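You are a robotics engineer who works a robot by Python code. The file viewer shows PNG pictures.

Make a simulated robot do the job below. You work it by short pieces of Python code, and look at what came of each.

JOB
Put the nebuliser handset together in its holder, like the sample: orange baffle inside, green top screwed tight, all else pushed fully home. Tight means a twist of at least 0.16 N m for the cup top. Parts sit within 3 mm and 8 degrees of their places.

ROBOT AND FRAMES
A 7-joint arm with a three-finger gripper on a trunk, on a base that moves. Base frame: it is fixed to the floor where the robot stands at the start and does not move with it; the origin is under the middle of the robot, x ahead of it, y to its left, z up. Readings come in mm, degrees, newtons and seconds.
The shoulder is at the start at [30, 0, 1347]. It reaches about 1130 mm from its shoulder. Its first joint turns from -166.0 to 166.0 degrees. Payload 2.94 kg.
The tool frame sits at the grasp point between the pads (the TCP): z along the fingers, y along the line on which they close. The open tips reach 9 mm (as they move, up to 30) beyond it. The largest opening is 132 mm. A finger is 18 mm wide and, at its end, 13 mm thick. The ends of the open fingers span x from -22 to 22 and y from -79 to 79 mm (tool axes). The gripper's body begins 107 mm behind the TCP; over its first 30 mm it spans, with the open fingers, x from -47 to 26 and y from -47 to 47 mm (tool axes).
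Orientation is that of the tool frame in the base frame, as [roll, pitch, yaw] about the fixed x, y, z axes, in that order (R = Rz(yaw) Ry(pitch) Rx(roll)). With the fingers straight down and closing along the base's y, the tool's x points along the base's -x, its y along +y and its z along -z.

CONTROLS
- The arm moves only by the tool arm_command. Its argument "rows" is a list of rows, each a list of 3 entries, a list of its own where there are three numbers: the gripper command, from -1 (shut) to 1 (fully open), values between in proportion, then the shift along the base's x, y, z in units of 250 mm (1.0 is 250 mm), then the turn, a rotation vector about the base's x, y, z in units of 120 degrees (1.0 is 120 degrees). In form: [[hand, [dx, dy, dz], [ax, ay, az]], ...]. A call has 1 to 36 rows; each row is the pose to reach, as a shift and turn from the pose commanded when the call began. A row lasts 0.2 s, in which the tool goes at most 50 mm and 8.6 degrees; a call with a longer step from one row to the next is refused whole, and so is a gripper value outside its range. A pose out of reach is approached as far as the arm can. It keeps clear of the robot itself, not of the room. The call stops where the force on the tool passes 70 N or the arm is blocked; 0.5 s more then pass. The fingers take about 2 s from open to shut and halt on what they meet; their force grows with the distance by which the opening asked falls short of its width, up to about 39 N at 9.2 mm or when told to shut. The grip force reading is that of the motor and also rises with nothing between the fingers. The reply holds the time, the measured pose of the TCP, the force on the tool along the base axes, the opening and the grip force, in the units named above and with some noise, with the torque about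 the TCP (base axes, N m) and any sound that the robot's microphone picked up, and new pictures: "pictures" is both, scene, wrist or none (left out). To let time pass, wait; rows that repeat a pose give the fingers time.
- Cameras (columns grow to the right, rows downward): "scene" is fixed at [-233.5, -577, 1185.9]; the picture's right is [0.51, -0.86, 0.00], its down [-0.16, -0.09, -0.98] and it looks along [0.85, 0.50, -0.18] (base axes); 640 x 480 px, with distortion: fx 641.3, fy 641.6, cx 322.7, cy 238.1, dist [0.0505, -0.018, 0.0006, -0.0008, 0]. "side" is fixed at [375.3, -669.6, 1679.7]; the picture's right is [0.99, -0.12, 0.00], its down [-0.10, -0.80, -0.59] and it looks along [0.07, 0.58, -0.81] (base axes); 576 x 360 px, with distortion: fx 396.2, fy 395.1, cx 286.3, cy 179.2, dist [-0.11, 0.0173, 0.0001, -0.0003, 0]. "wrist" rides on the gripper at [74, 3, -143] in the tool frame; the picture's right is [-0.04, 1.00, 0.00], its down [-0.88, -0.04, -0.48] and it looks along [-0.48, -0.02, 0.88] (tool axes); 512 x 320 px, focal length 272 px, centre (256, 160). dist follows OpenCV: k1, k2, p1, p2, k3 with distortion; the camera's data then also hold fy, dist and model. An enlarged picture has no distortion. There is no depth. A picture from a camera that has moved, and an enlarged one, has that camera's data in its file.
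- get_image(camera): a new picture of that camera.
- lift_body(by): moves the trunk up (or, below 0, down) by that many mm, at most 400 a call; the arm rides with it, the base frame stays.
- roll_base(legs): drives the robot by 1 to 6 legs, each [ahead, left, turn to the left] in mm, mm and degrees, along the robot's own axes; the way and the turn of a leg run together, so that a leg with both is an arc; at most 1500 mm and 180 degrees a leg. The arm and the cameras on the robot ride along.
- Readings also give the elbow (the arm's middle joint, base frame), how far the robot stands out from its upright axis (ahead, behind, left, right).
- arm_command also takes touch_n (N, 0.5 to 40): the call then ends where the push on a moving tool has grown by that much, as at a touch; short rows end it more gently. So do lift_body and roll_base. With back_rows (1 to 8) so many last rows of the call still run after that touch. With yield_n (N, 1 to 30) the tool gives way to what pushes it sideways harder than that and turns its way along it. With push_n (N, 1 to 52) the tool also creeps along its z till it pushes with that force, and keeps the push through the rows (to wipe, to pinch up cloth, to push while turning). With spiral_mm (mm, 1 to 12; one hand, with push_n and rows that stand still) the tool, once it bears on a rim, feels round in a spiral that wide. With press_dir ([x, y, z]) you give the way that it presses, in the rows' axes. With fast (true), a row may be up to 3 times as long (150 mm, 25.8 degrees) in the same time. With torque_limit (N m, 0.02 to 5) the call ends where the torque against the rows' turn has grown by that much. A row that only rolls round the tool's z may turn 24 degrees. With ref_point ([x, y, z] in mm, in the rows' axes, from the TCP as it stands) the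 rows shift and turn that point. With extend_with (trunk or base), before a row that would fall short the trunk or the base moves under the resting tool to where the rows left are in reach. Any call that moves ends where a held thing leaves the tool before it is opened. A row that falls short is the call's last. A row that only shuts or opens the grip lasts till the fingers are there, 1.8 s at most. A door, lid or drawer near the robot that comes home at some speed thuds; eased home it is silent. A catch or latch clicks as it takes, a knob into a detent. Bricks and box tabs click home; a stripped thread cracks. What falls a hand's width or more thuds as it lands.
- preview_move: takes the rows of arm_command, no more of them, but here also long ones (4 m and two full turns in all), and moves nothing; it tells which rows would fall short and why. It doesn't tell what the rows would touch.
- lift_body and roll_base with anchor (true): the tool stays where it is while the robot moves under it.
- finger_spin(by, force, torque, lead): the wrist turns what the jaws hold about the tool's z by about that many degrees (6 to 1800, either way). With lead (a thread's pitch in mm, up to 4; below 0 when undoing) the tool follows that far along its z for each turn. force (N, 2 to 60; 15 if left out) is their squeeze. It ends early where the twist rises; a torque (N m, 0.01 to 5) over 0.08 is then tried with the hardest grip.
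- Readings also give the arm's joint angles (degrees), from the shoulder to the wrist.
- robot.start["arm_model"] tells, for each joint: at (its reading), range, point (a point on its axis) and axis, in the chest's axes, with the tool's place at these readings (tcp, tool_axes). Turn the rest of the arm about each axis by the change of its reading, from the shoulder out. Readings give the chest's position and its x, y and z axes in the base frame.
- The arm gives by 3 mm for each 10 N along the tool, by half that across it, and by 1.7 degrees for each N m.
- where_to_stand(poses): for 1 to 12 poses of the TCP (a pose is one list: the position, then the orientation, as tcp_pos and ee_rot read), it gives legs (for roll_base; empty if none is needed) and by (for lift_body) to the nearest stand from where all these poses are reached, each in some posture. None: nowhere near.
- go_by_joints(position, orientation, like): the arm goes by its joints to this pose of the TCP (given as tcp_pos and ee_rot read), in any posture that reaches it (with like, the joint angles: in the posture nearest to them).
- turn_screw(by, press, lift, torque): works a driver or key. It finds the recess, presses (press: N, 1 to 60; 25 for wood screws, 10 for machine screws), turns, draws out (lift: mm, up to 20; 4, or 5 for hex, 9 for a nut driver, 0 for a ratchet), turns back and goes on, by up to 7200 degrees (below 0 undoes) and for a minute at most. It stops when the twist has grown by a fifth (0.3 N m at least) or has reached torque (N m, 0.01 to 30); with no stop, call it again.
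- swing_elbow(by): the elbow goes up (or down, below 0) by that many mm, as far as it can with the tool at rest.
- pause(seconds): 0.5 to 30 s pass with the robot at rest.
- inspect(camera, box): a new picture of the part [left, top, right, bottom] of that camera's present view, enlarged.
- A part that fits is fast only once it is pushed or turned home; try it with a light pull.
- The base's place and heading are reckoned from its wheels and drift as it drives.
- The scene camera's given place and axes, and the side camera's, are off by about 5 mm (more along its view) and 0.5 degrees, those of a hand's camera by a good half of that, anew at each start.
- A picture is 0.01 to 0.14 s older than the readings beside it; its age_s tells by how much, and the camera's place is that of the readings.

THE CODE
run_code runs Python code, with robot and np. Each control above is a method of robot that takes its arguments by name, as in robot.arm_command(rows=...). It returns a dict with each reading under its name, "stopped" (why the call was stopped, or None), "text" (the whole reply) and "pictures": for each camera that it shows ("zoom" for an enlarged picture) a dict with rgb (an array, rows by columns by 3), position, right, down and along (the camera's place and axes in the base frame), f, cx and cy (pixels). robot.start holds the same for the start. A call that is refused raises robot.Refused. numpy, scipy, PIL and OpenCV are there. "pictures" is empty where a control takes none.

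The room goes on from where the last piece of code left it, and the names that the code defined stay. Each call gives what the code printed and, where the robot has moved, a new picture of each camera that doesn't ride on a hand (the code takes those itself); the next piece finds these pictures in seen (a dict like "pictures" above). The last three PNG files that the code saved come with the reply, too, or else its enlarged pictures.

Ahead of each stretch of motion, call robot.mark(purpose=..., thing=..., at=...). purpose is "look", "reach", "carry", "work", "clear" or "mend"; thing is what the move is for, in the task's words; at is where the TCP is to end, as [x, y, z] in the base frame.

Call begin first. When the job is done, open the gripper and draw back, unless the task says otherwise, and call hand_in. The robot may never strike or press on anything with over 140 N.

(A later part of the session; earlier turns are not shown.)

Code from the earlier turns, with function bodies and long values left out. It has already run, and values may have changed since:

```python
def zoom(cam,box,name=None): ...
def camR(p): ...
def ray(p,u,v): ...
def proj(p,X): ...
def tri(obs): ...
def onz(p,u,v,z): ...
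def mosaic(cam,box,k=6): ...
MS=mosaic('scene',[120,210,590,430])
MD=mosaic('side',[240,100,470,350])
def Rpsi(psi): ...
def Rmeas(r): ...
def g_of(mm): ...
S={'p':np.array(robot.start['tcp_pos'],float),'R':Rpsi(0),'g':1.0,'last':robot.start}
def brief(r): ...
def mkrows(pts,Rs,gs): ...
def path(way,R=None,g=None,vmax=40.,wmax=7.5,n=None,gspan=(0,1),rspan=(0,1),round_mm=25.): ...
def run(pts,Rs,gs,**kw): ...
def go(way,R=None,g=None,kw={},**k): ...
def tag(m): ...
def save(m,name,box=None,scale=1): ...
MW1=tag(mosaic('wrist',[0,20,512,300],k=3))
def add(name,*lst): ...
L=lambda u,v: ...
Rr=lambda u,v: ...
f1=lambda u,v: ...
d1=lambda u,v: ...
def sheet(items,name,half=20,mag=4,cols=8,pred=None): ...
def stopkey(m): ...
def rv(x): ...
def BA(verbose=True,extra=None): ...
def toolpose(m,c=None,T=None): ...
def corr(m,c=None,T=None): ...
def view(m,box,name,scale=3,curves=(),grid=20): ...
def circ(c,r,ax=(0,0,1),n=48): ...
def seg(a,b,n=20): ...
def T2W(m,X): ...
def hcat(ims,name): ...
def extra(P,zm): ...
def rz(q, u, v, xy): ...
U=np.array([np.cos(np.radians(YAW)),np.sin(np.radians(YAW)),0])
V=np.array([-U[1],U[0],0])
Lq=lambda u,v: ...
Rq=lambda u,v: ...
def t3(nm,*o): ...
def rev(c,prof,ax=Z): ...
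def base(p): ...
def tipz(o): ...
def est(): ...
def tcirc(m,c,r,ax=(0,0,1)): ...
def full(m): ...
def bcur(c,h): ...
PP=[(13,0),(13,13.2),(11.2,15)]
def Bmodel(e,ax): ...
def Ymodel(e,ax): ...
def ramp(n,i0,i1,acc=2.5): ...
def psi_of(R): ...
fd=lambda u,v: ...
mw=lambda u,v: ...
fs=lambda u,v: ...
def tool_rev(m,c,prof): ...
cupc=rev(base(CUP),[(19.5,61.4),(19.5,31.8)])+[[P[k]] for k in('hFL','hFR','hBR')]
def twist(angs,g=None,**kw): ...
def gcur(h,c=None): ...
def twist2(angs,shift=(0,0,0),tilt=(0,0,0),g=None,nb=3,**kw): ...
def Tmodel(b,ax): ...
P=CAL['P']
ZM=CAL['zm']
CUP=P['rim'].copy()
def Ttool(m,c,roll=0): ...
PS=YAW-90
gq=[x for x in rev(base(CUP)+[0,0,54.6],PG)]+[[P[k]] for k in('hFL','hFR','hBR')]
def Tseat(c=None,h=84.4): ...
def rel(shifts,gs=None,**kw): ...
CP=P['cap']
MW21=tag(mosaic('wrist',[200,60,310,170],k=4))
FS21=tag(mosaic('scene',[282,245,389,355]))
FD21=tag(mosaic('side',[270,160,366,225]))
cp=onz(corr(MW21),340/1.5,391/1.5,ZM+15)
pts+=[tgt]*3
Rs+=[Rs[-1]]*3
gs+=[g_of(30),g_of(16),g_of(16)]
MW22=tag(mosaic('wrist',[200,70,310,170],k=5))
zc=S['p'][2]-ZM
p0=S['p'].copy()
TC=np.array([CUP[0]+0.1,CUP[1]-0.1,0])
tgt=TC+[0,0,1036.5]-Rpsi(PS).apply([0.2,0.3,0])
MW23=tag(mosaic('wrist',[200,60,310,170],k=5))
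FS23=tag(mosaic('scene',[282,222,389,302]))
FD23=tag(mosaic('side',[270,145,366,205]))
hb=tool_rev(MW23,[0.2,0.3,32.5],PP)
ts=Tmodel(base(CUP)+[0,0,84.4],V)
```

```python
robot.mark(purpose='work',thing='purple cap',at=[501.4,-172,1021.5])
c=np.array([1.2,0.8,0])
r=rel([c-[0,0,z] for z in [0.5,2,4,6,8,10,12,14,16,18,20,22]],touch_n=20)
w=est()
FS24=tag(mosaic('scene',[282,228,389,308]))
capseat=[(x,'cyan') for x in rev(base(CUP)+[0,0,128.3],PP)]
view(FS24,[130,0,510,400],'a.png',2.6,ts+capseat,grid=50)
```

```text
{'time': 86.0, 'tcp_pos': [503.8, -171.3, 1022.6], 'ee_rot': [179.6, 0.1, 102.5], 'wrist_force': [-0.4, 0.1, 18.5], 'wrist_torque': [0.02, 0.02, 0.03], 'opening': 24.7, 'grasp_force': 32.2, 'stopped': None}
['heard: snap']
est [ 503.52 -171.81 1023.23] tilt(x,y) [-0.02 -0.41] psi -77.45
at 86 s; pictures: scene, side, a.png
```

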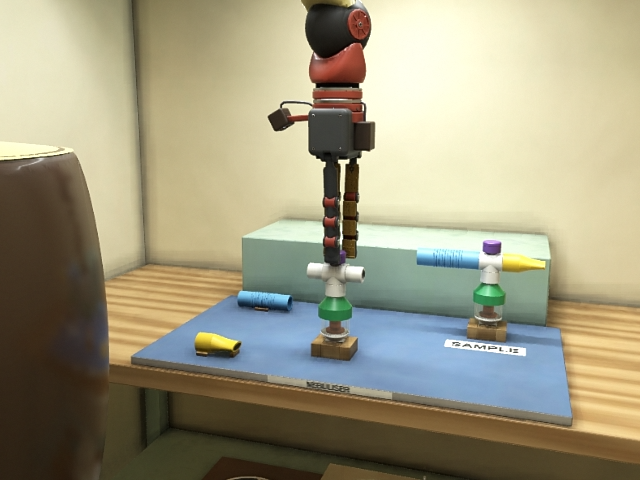

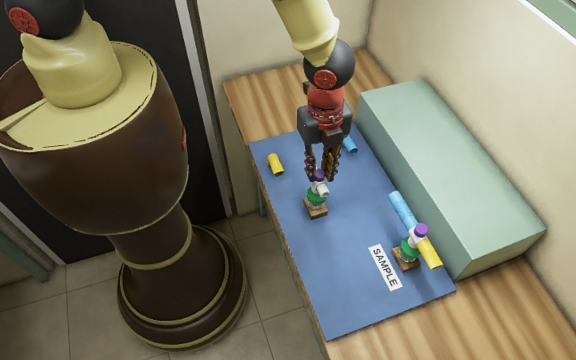

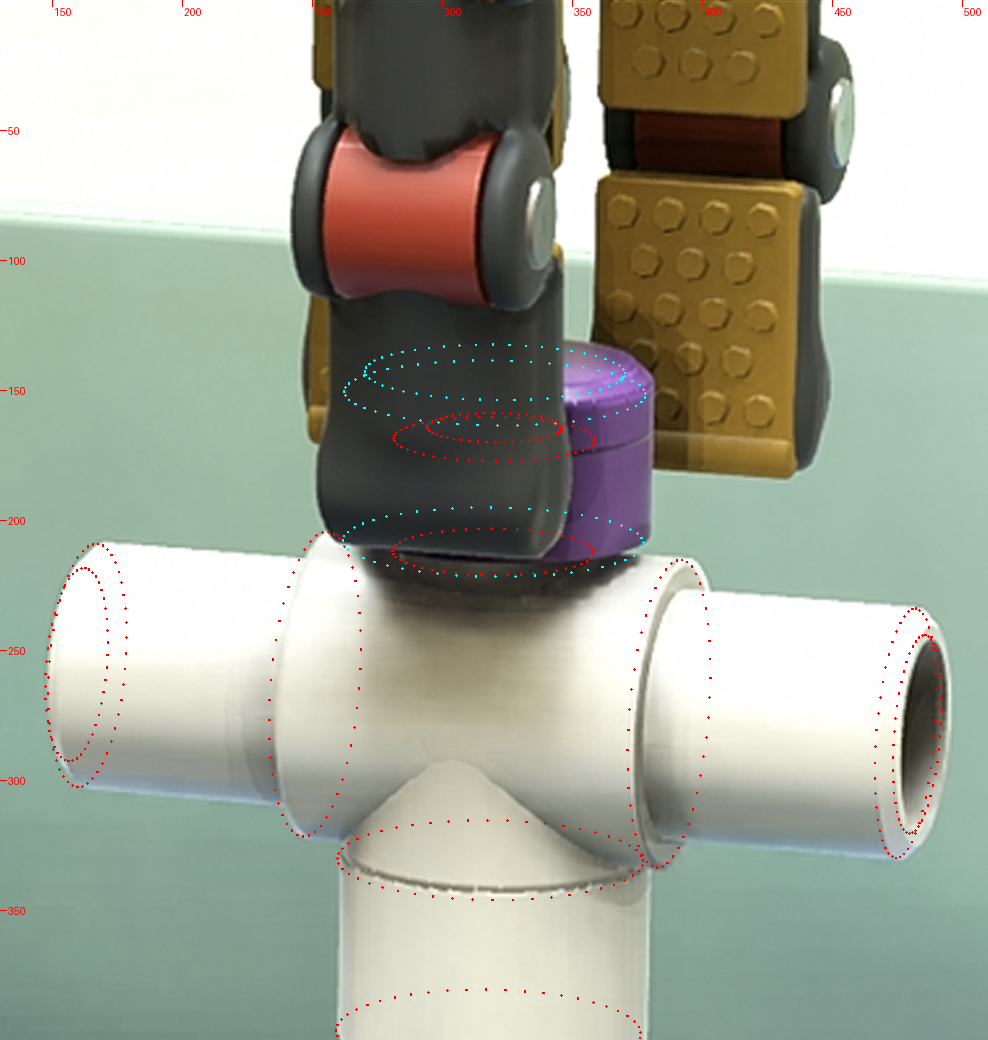

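```python
r=rel([[0,0,3],[0.2,0,6],[0.5,-0.2,9],[1.0,-0.3,11]])
w=est()
FS25=tag(mosaic('scene',[282,240,389,355]))
view(FS25,[130,0,510,650],'a.png',1.7,ts+capseat+gq+cupc,grid=50)
```

```text
{'time': 87.2, 'tcp_pos': [503.6, -172.6, 1026.3], 'ee_rot': [179.8, 0.0, 102.6], 'wrist_force': [0.8, 0.1, -1.1], 'wrist_torque': [-0.03, -0.09, 0.01], 'opening': 24.7, 'grasp_force': 32.6, 'stopped': None}
[]
est [ 503.58 -172.56 1025.81] tilt(x,y) [ 0.06 -0.24] psi -77.41
at 87 s; pictures: scene, side, a.png
```

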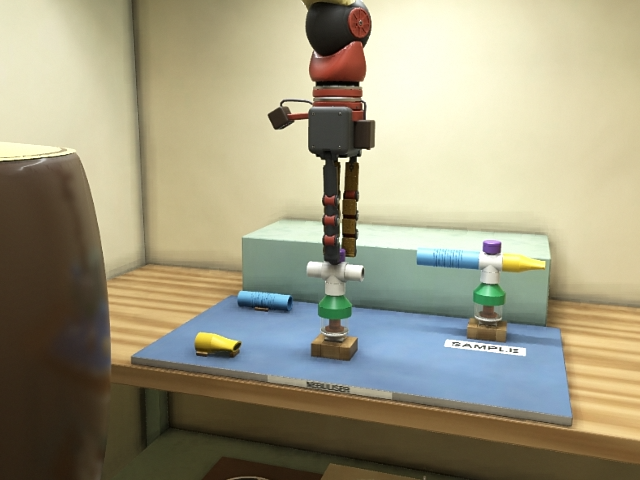

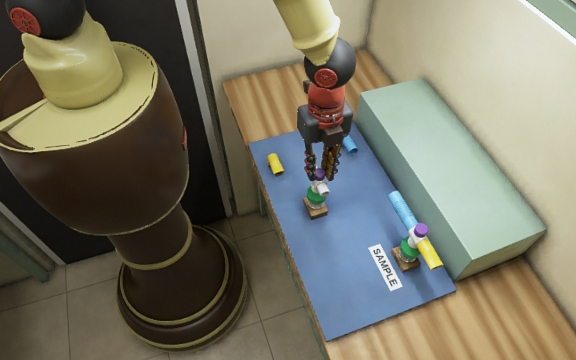

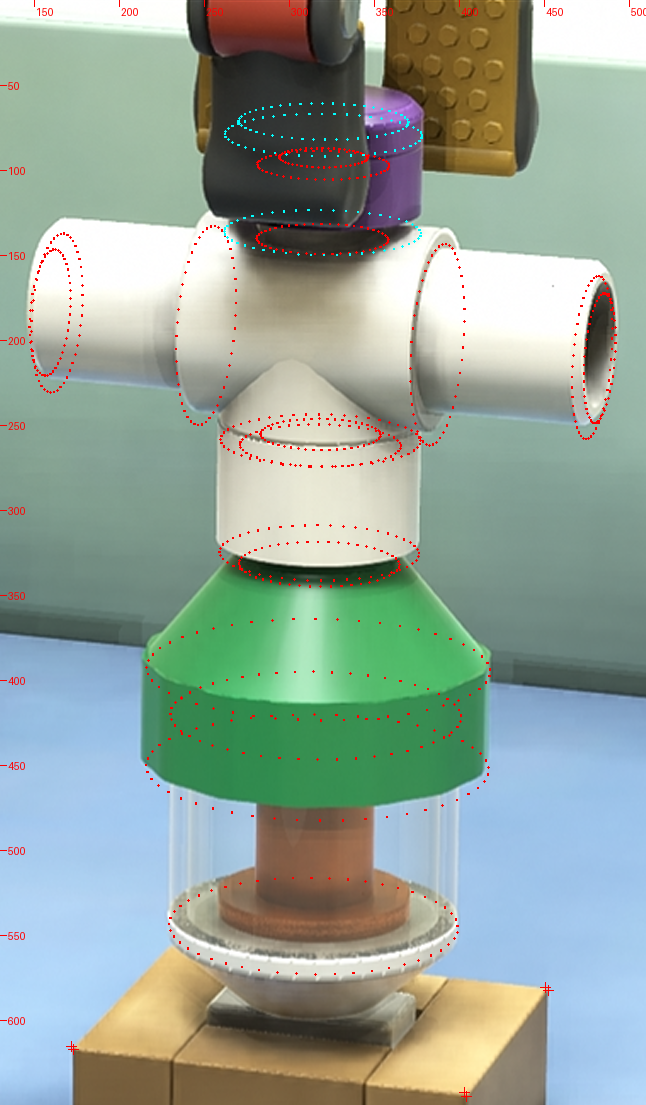

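```python
r=rel([[-1.2,0.5,-1.8],[-2.2,0.9,-3.9],[-2.2,0.9,-3.9]])
w=est();p0=S['p'].copy()
robot.mark(purpose='clear',thing='purple cap',at=[p0[0],p0[1],1055])
r=run([p0,p0+[0,0,3]],[S['R']]*2,[g_of(44),g_of(44)])
qS=corr(MS);qD=corr(MD);qW1=corr(MW1)
Be=tri([(qS,1016,561),(qD,668,309),(qW1,1108,499)])[0];Yt=tri([(qS,701,819),(qD,240,435),(qW1,1139,102)])[0]
BC=Be+44.7*V;print(Be,BC,Yt)
robot.mark(purpose='reach',thing='blue tube',at=[BC[0],BC[1],896.9])
r=go([[p0[0],p0[1],1062],[BC[0]-25,BC[1]-40,1040],[BC[0],BC[1],990],[BC[0],BC[1],930]],Rpsi(PS),g_of(44),round_mm=40,n=15)
w=est()
MW26=tag(mosaic('wrist',[200,20,310,250],k=4))
FS26=tag(mosaic('scene',[282,235,389,355]))
def Bmodel(e,ax): return rev(e,[(13,0),(13,89.5),(11,0)],ax)
hcat([view(MW26,full(MW26),None,1.2,Bmodel(Be,V)+[(T2W(MW26,seg([0,0,0],[0,0,80])),'cyan')],grid=100),view(FS26,[120,0,520,700],None,1.5,gq+ts+capseat+cupc,grid=50)],'a.png')
```

```text
{'time': 87.8, 'tcp_pos': [501.8, -169.8, 1022.6], 'ee_rot': [179.5, 0.2, 102.6], 'wrist_force': [1.0, -0.3, 1.9], 'wrist_torque': [-0.06, -0.17, 0.02], 'opening': 24.7, 'grasp_force': 32.3, 'stopped': None}
[]
est [ 502.01 -170.72 1023.18] tilt(x,y) [-0.08 -0.46] psi -77.34
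{'time': 89.2, 'tcp_pos': [500.9, -169.7, 1024.4], 'ee_rot': [180.0, 0.0, 102.7], 'wrist_force': [0.1, -0.6, 0.1], 'wrist_torque': [-0.01, -0.02, 0.0], 'opening': 44.1, 'grasp_force': 0.1, 'stopped': None}
[630.28 -14.51 874.61] [620.55  29.11 874.61] [425.67 -62.39 874.52]
{'time': 93.2, 'tcp_pos': [620.1, 29.9, 929.6], 'ee_rot': [-179.5, -0.2, 102.5], 'wrist_force': [0.2, 0.1, 0.0], 'wrist_torque': [-0.02, 0.0, 0.01], 'opening': 44.1, 'grasp_force': 0.1, 'stopped': None}
est [619.69  29.28 929.22] tilt(x,y) [0.13 0.61] psi -77.46
at 93 s; pictures: scene, side, a.png
```

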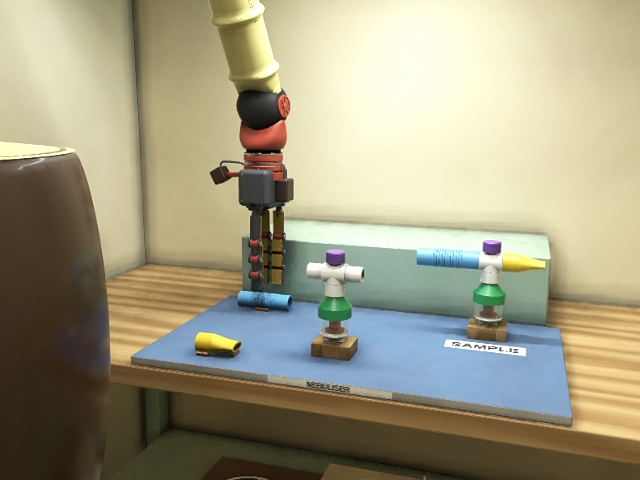

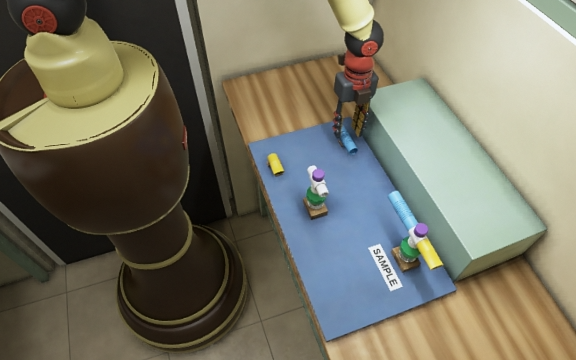

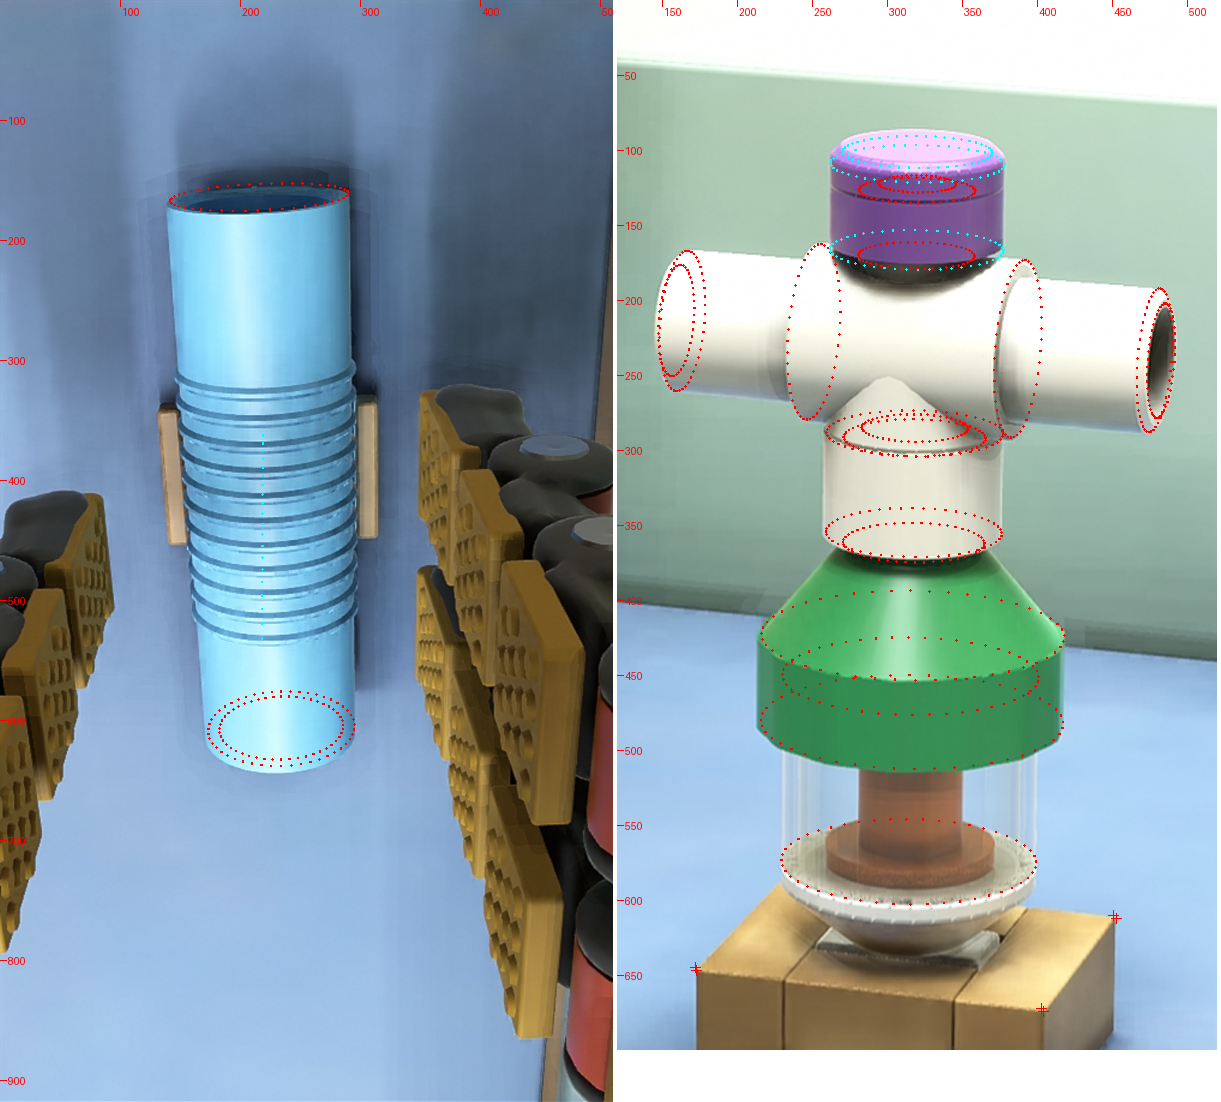

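```python
tgt=np.array([BC[0],BC[1],ZM+36.3])-0.5*V
pts,Rs,gs=path([[tgt[0],tgt[1],918],tgt],Rpsi(PS),g_of(42),n=5,round_mm=5)
pts+=[tgt]*3;Rs+=[Rs[-1]]*3;gs+=[g_of(30),g_of(14),g_of(14)]
r=run(pts,Rs,gs)
w=est()
MW27=tag(mosaic('wrist',[200,20,310,250],k=4))
zc=S['p'][2]-ZM-13.4;print(zc)
def Btool(m,e): return [(T2W(m,c),'cyan') for c in rev(e,[(13,0),(13,90),(11,0)],[1,0,0])]
view(MW27,full(MW27),'a.png',1.3,Btool(MW27,[-45,0,zc]),grid=100)
```

```text
{'time': 95.8, 'tcp_pos': [620.1, 30.3, 897.8], 'ee_rot': [179.8, -0.1, 102.6], 'wrist_force': [0.5, 0.2, -0.6], 'wrist_torque': [0.0, 0.03, 0.03], 'opening': 25.8, 'grasp_force': 38.5, 'stopped': None}
est [620.15  29.1  897.13] tilt(x,y) [ 0.11 -0.2 ] psi -77.4
22.573946751624
at 96 s; pictures: scene, side, a.png
```

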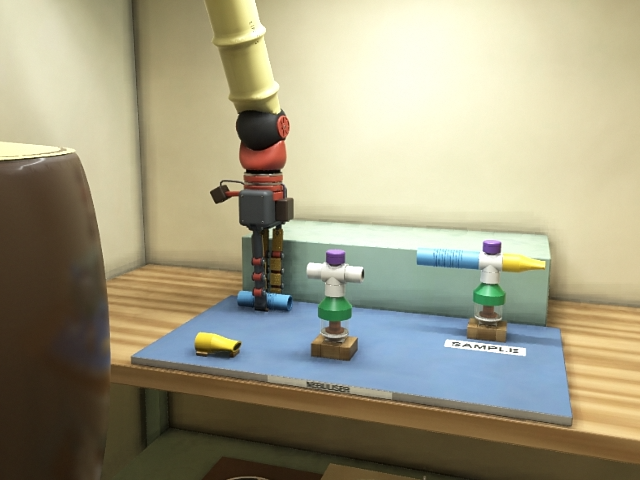

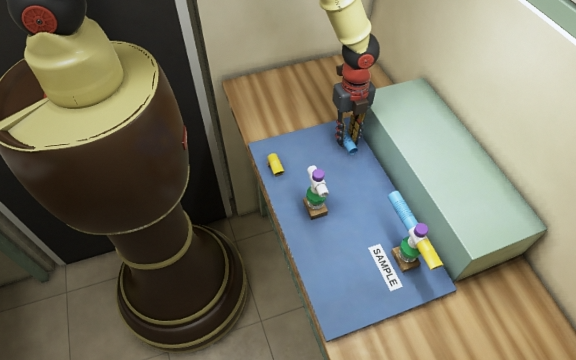

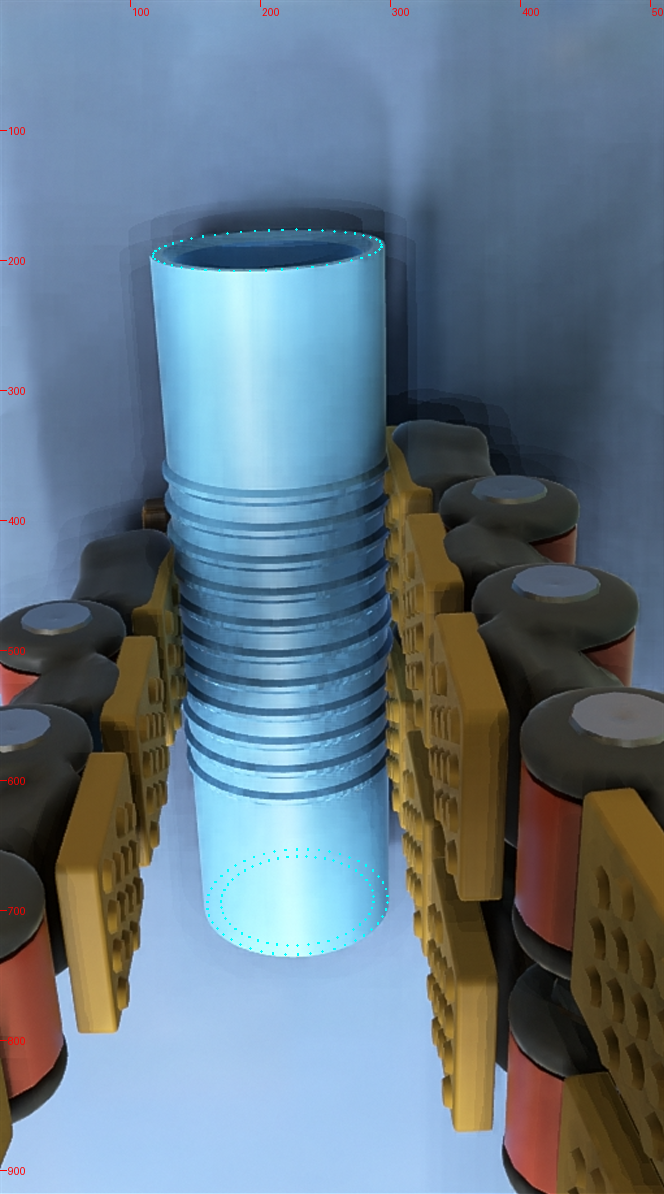

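```python
TCc=np.array([CUP[0],CUP[1],ZM+114.3])
p0=S['p'].copy()
tgt=TCc+89*V+[0,0,22.6]
robot.mark(purpose='carry',thing='blue tube',at=list(TCc+61.3*V+[0,0,22.6]))
r=go([p0+[-3,0,60],tgt+60*V+25*U+[0,0,2],tgt+22*V,tgt],Rpsi(PS),round_mm=40,n=14)
w=est()
MW28=tag(mosaic('wrist',[200,140,310,260],k=5))
FS28=tag(mosaic('scene',[255,232,362,312]))
FD28=tag(mosaic('side',[265,135,361,195]))
hb=Btool(MW28,[-45,0,22.6])
hcat([view(MW28,full(MW28),None,1.5,ts+hb,grid=100),view(FS28,[170,110,500,350],None,3,ts+hb,grid=50)],'a.png')
view(FD28,[170,80,400,340],'b.png',3.6,ts+hb,grid=50)
e=T2W(MW28,[-45,0,22.6])-TCc;print(e@U,e@V,e[2])
```

```text
{'time': 99.1, 'tcp_pos': [483.2, -86.3, 996.2], 'ee_rot': [179.9, 0.0, 102.7], 'wrist_force': [1.0, 0.2, -0.3], 'wrist_torque': [-0.04, 0.04, 0.03], 'opening': 25.8, 'grasp_force': 38.7, 'stopped': None}
est [482.63 -86.94 996.25] tilt(x,y) [-0.1  -0.12] psi -77.34
-0.036010203615442916 41.719483930108794 -1.71116147184091
at 99 s; pictures: scene, side, a.png, b.png
```

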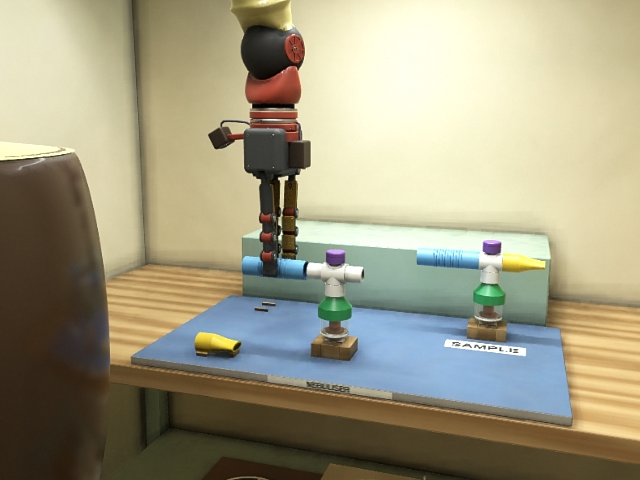

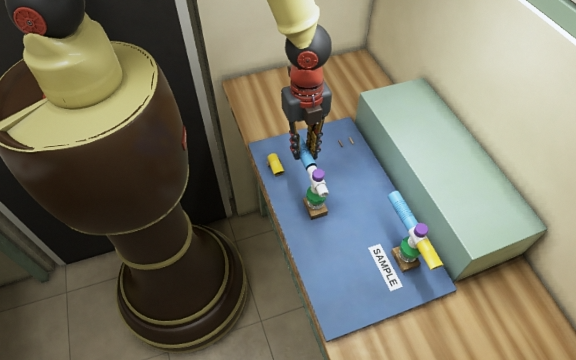

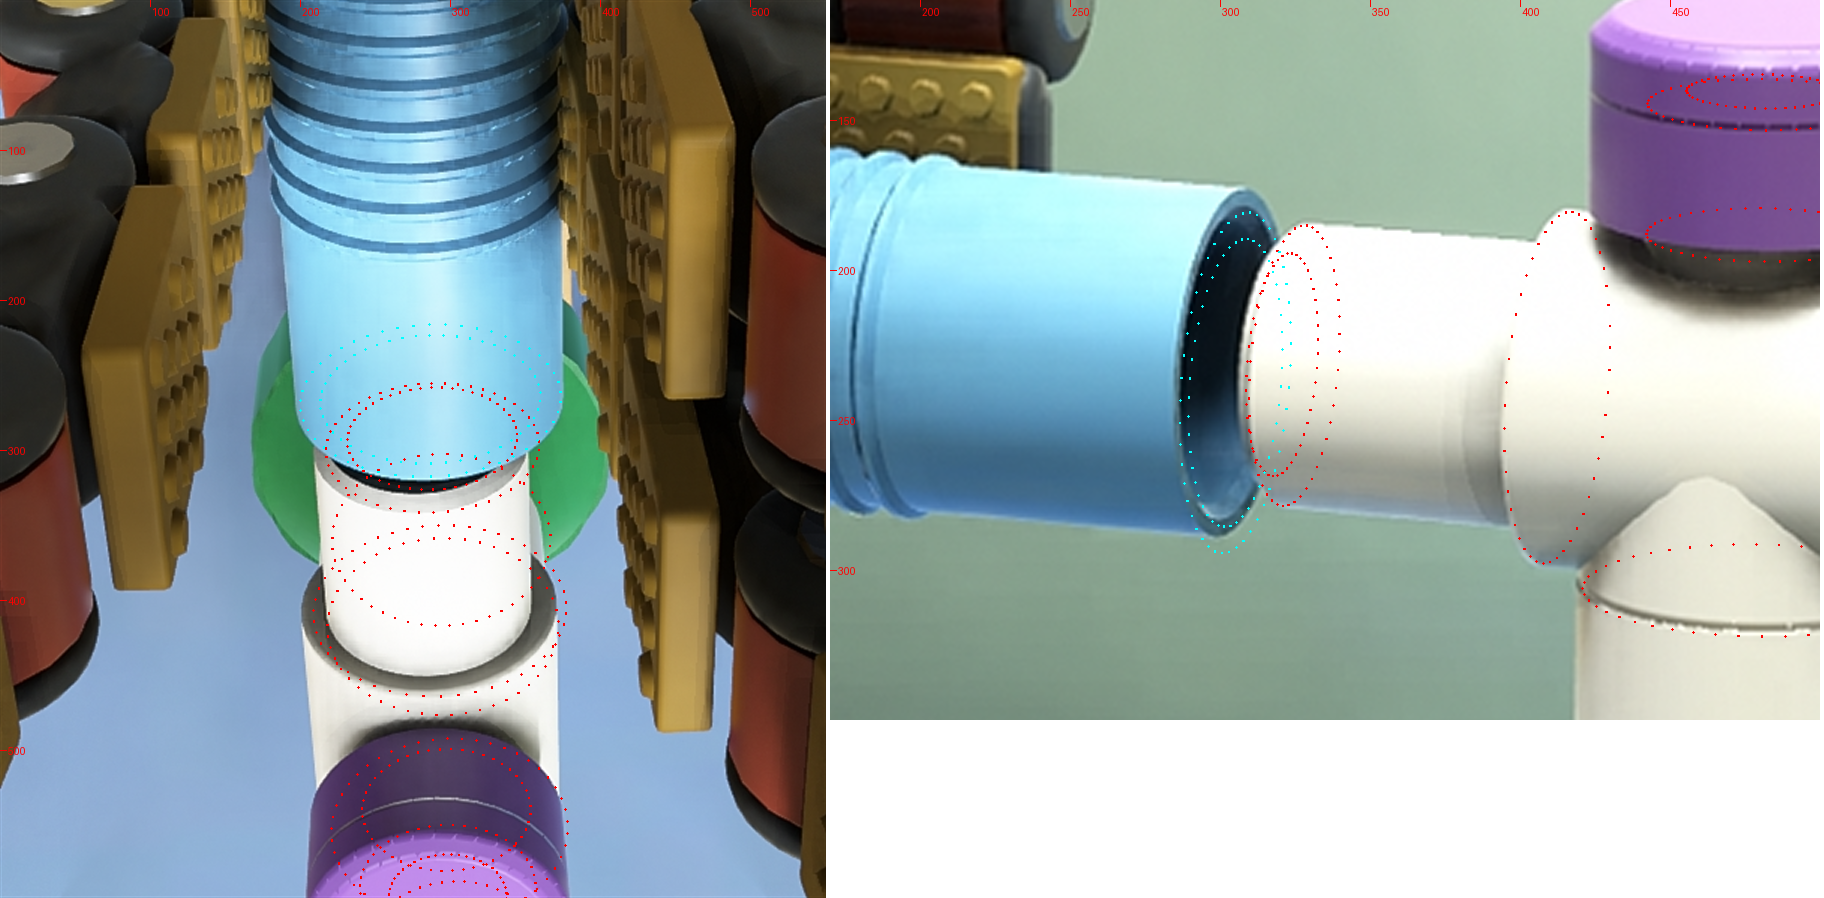

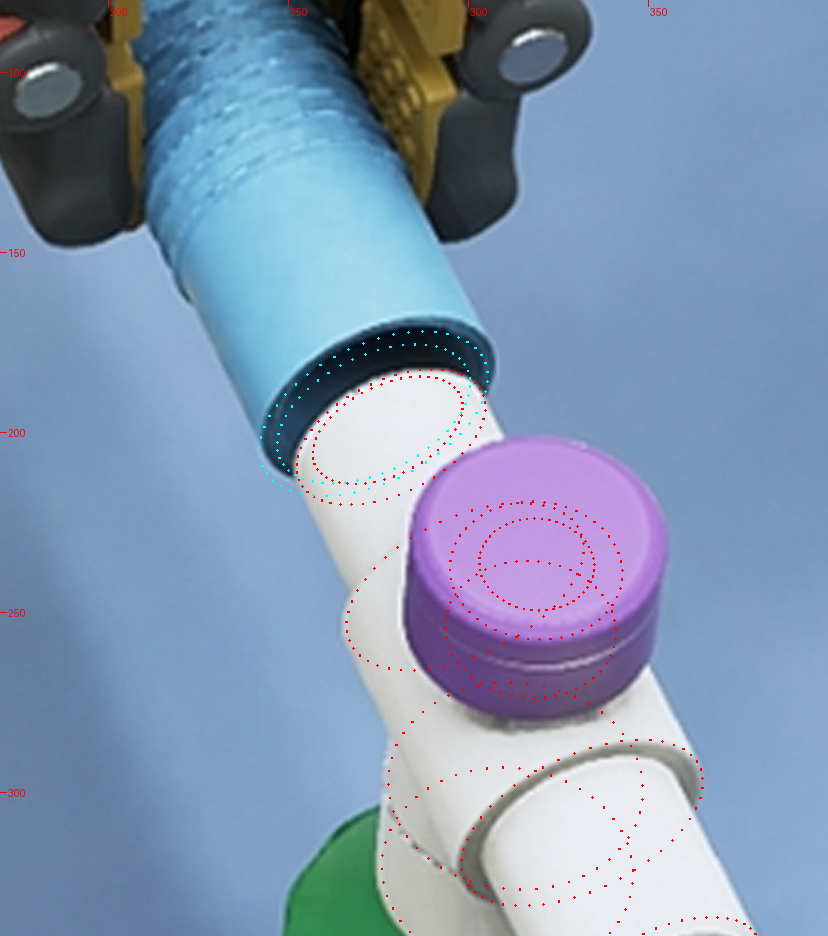

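```python
robot.mark(purpose='work',thing='blue tube',at=list(TCc+61.3*V+[0,0,21.5]))
c=-1.0*U+np.array([0,0,0.1])
r=rel([c-V*d for d in [0.5,2.5,5,7.5,10,12.5,15,17.5,20,22.5,25,27,29,31,33]],touch_n=18)
w=est()
FS29=tag(mosaic('scene',[265,240,389,360]))
bs=[(c,'cyan') for c in Bmodel(TCc+16.2*V,V)]
view(FS29,[60,0,620,700],'a.png',1.7,ts+bs+gq+cupc,grid=50)
```

```text
{'time': 102.6, 'tcp_pos': [490.5, -116.5, 999.0], 'ee_rot': [179.9, 0.0, 102.6], 'wrist_force': [-1.9, 3.6, 4.3], 'wrist_torque': [0.05, 0.06, -0.02], 'opening': 25.8, 'grasp_force': 39.3, 'stopped': None}
[]
est [ 489.72 -117.01  999.07] tilt(x,y) [ 0.02 -0.07] psi -77.42
at 103 s; pictures: scene, side, a.png
```

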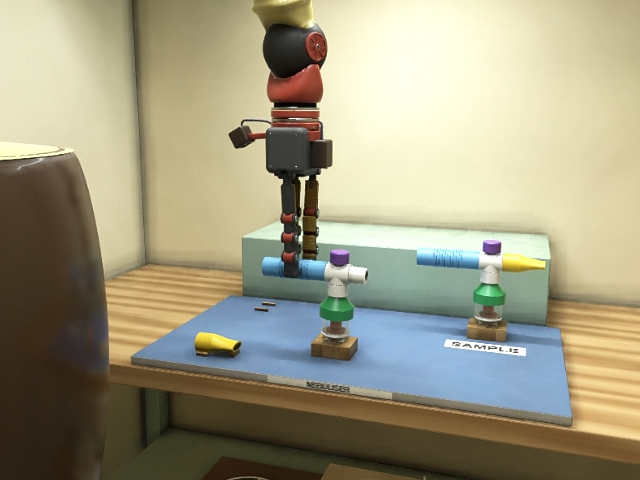

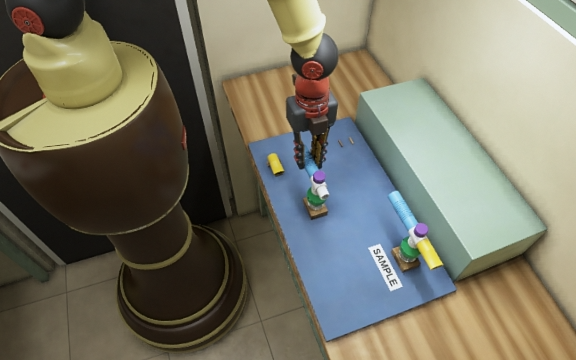

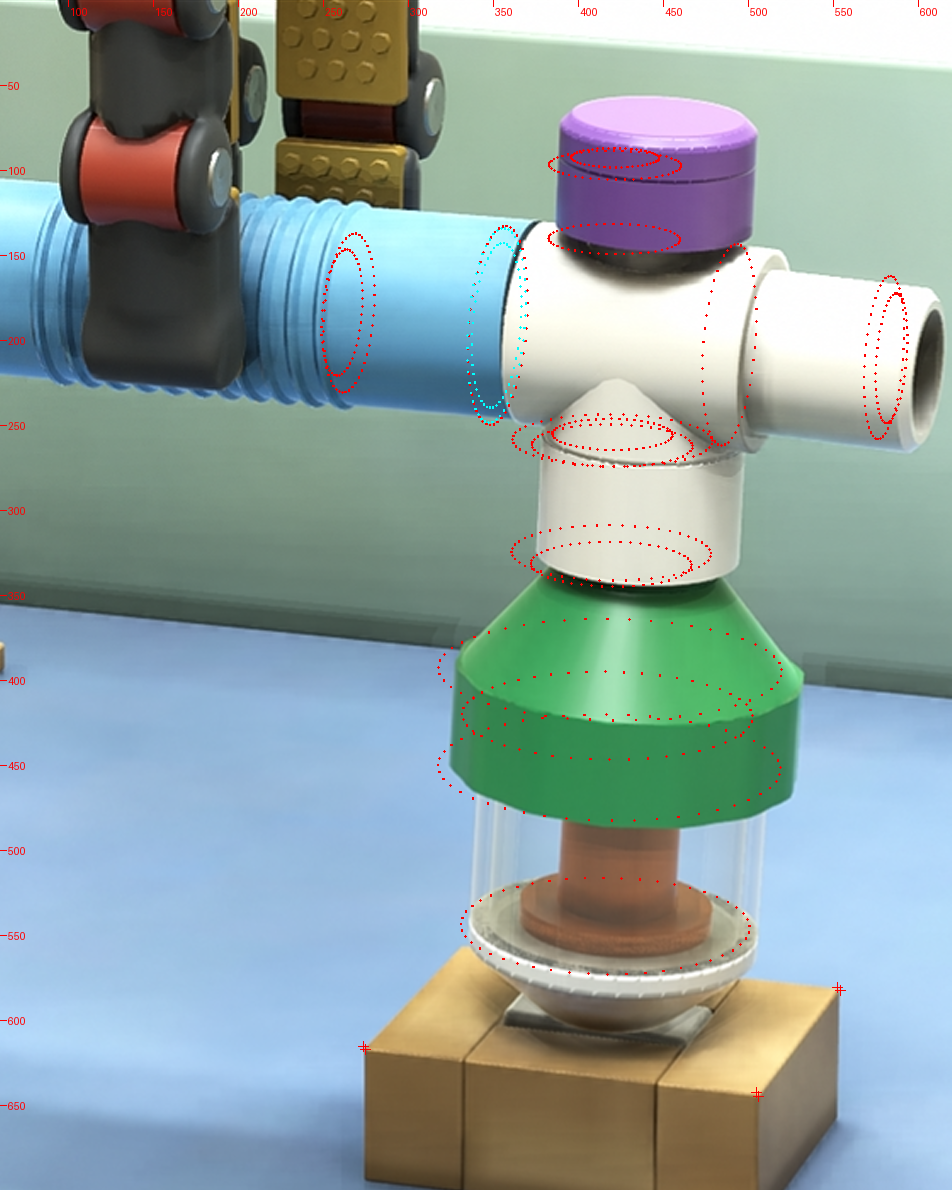

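```python
r=rel([-V*d for d in [1,2,3,4,5]],touch_n=14)
w=est()
FS30=tag(mosaic('scene',[265,240,389,360]))
view(FS30,[60,0,620,700],'a.png',1.7,ts+bs+gq+cupc,grid=50)
```

```text
{'time': 104.0, 'tcp_pos': [490.8, -119.5, 999.7], 'ee_rot': [-180.0, -0.1, 102.7], 'wrist_force': [-0.5, 7.0, 7.2], 'wrist_torque': [0.03, 0.04, 0.02], 'opening': 25.8, 'grasp_force': 39.3, 'stopped': None}
[]
est [ 490.43 -119.89  999.3 ] tilt(x,y) [0.11 0.04] psi -77.36
at 104 s; pictures: scene, side, a.png
```

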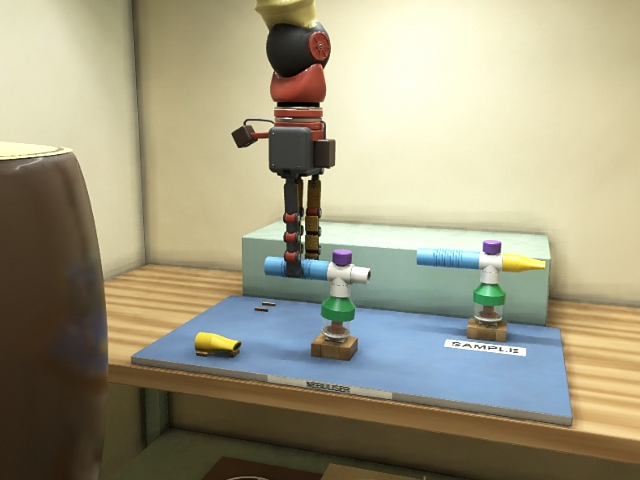

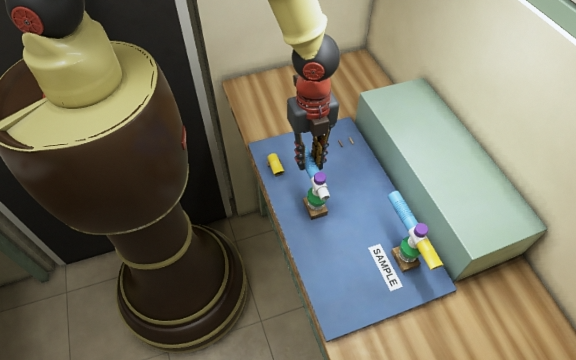

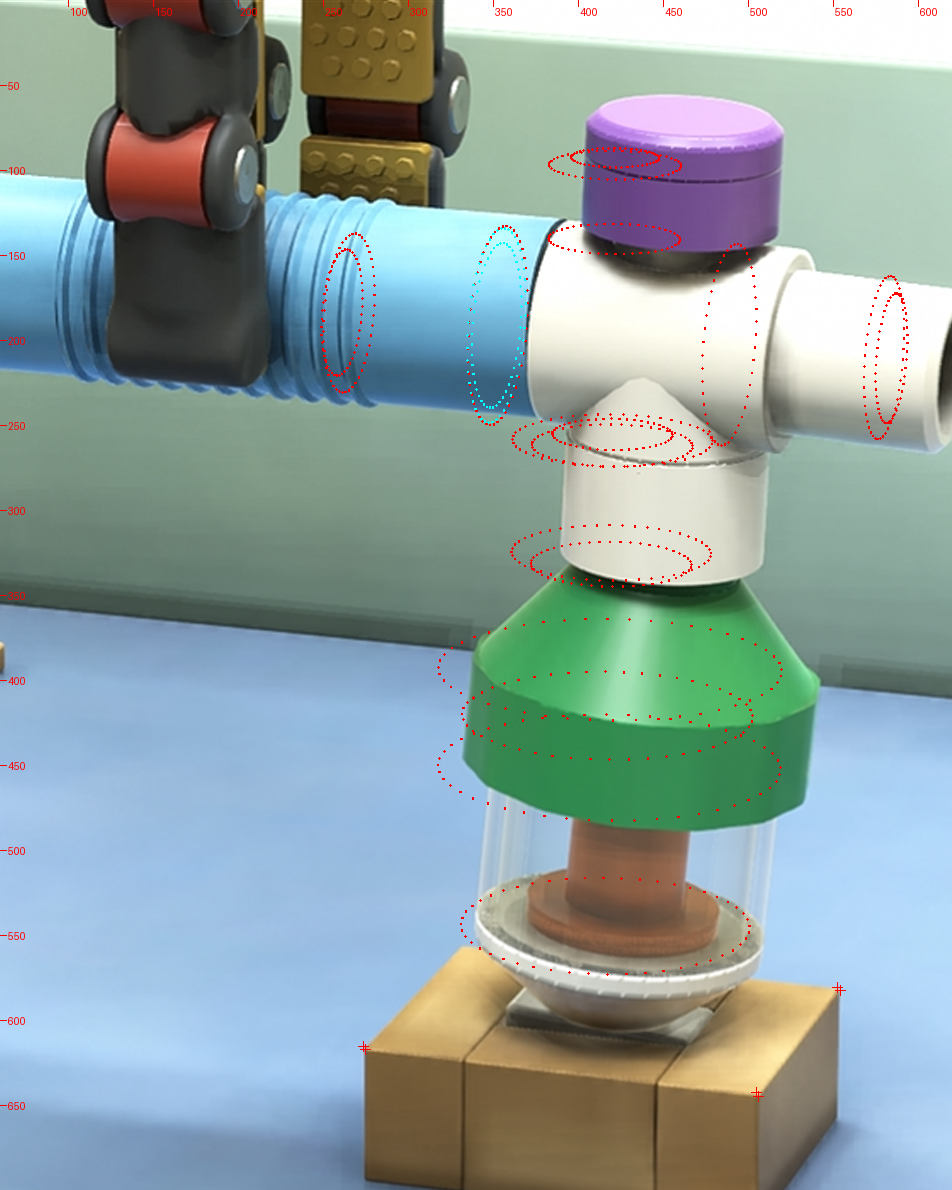

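```python
MW30=tag(mosaic('wrist',[215,180,300,240],k=6))
FD30=tag(mosaic('side',[270,150,366,225]))
hcat([view(FS30,[310,100,450,280],None,4),view(MS,[2080,215,2220,395],None,4),view(FS30,[300,500,560,680],None,3)],'a.png')
hcat([view(MW30,full(MW30),None,1.6,grid=100),view(FD30,[170,50,420,420],None,2.6,cupc,grid=50)],'b.png')
print(S['last']['text'])
```

```text
time: 104.0
tcp_pos: [490.8, -119.5, 999.7]
ee_rot: [-180.0, -0.1, 102.7]
wrist_force: [-0.5, 7.0, 7.2]
wrist_torque: [0.03, 0.04, 0.02]
opening: 25.8
grasp_force: 39.3
joint angles: [15.0, 17.5, 42.1, 98.7, 0.4, 21.5, 62.1]
elbow: [302.3, -73.8, 1639.7]
joints allow a turn about the tool's z of: [110.0, -230.0]
trunk travel left (down, up): [-411.0, 129.0]
robot x, y, heading: [2.2, -3.3, 0.1]
stands out: [550.0, 270.0, 271.0, 270.0]
chest position: [5.8, 1.9, 1346.7]
chest axes: [[1.0, 0.0001, -0.0034], [-0.0001, 1.0, -0.0014], [0.0034, 0.0014, 1.0]]
at 104 s; pictures: a.png, b.png
```

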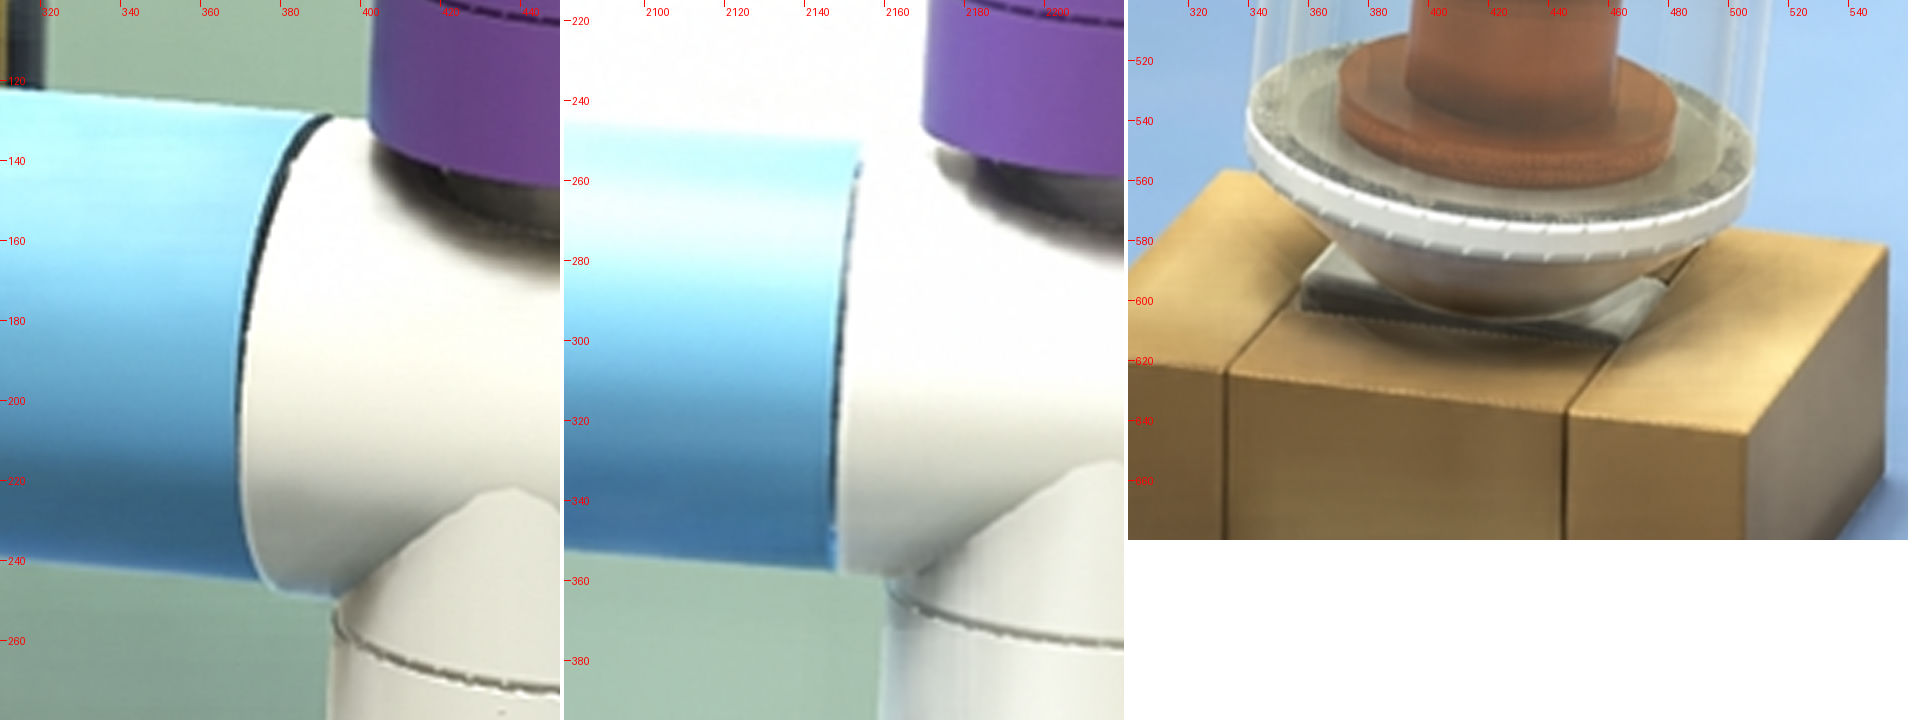

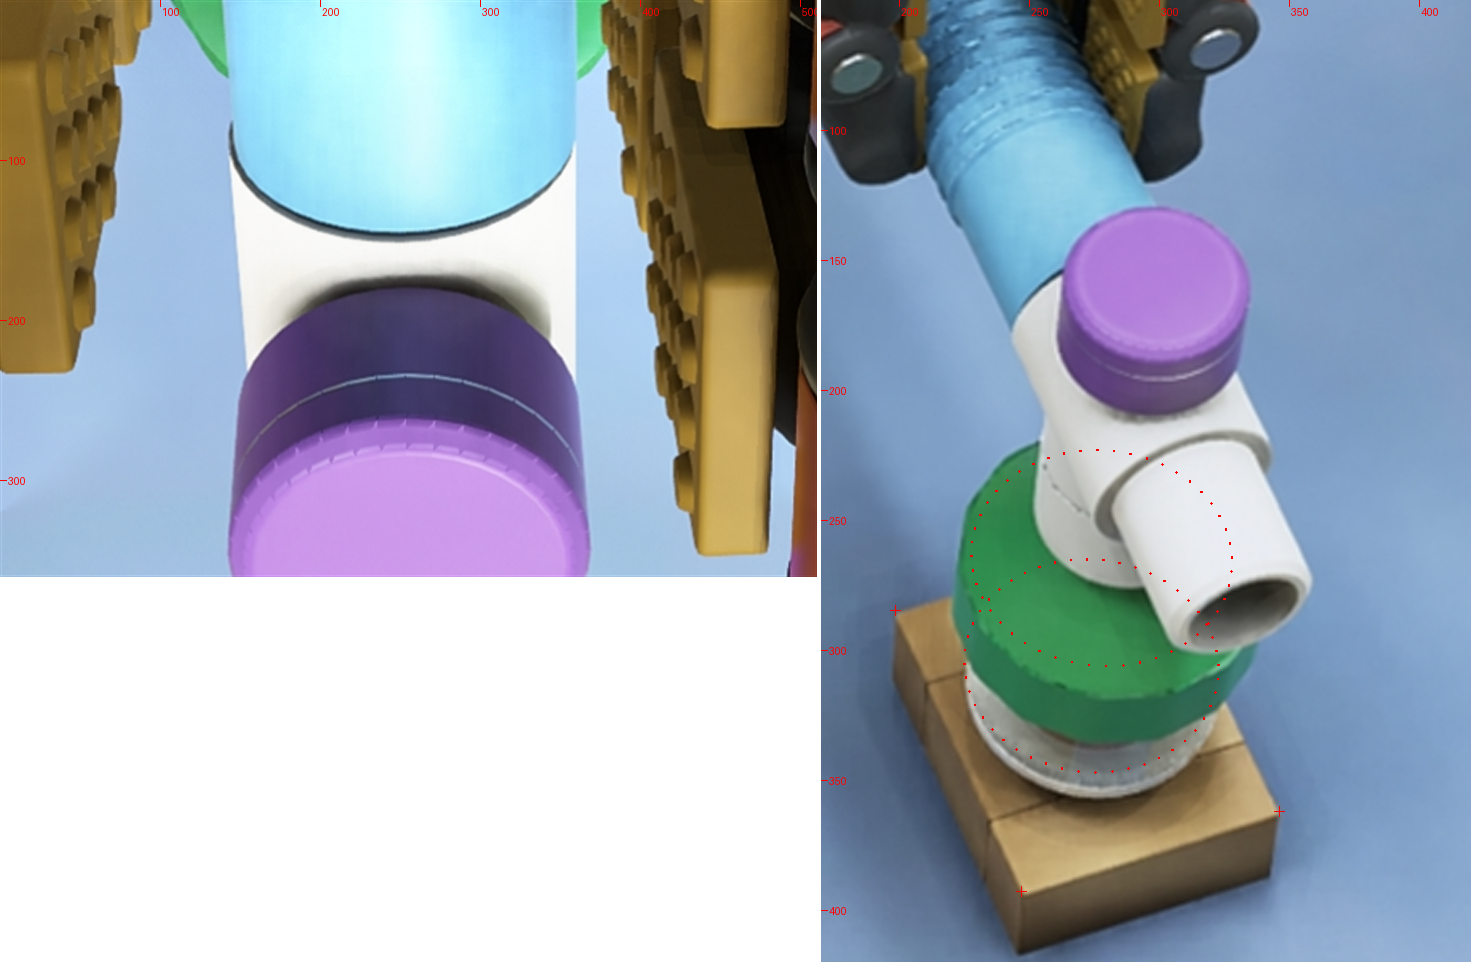

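```python
r=rel([-V*d for d in [1,2,3,4]],touch_n=10)
w=est()
FS31=tag(mosaic('scene',[275,240,389,360]))
view(FS31,[0,0,620,700],'a.png',1.7,cupc,grid=50)
```

```text
{'time': 105.1, 'tcp_pos': [491.8, -123.6, 1000.8], 'ee_rot': [179.8, -0.6, 102.7], 'wrist_force': [-1.7, 12.4, 6.1], 'wrist_torque': [0.41, 0.02, 0.06], 'opening': 25.8, 'grasp_force': 39.0, 'stopped': None}
[]
est [ 490.04 -123.21 1000.22] tilt(x,y) [ 0.56 -0.01] psi -77.27
at 105 s; pictures: scene, side, a.png
```

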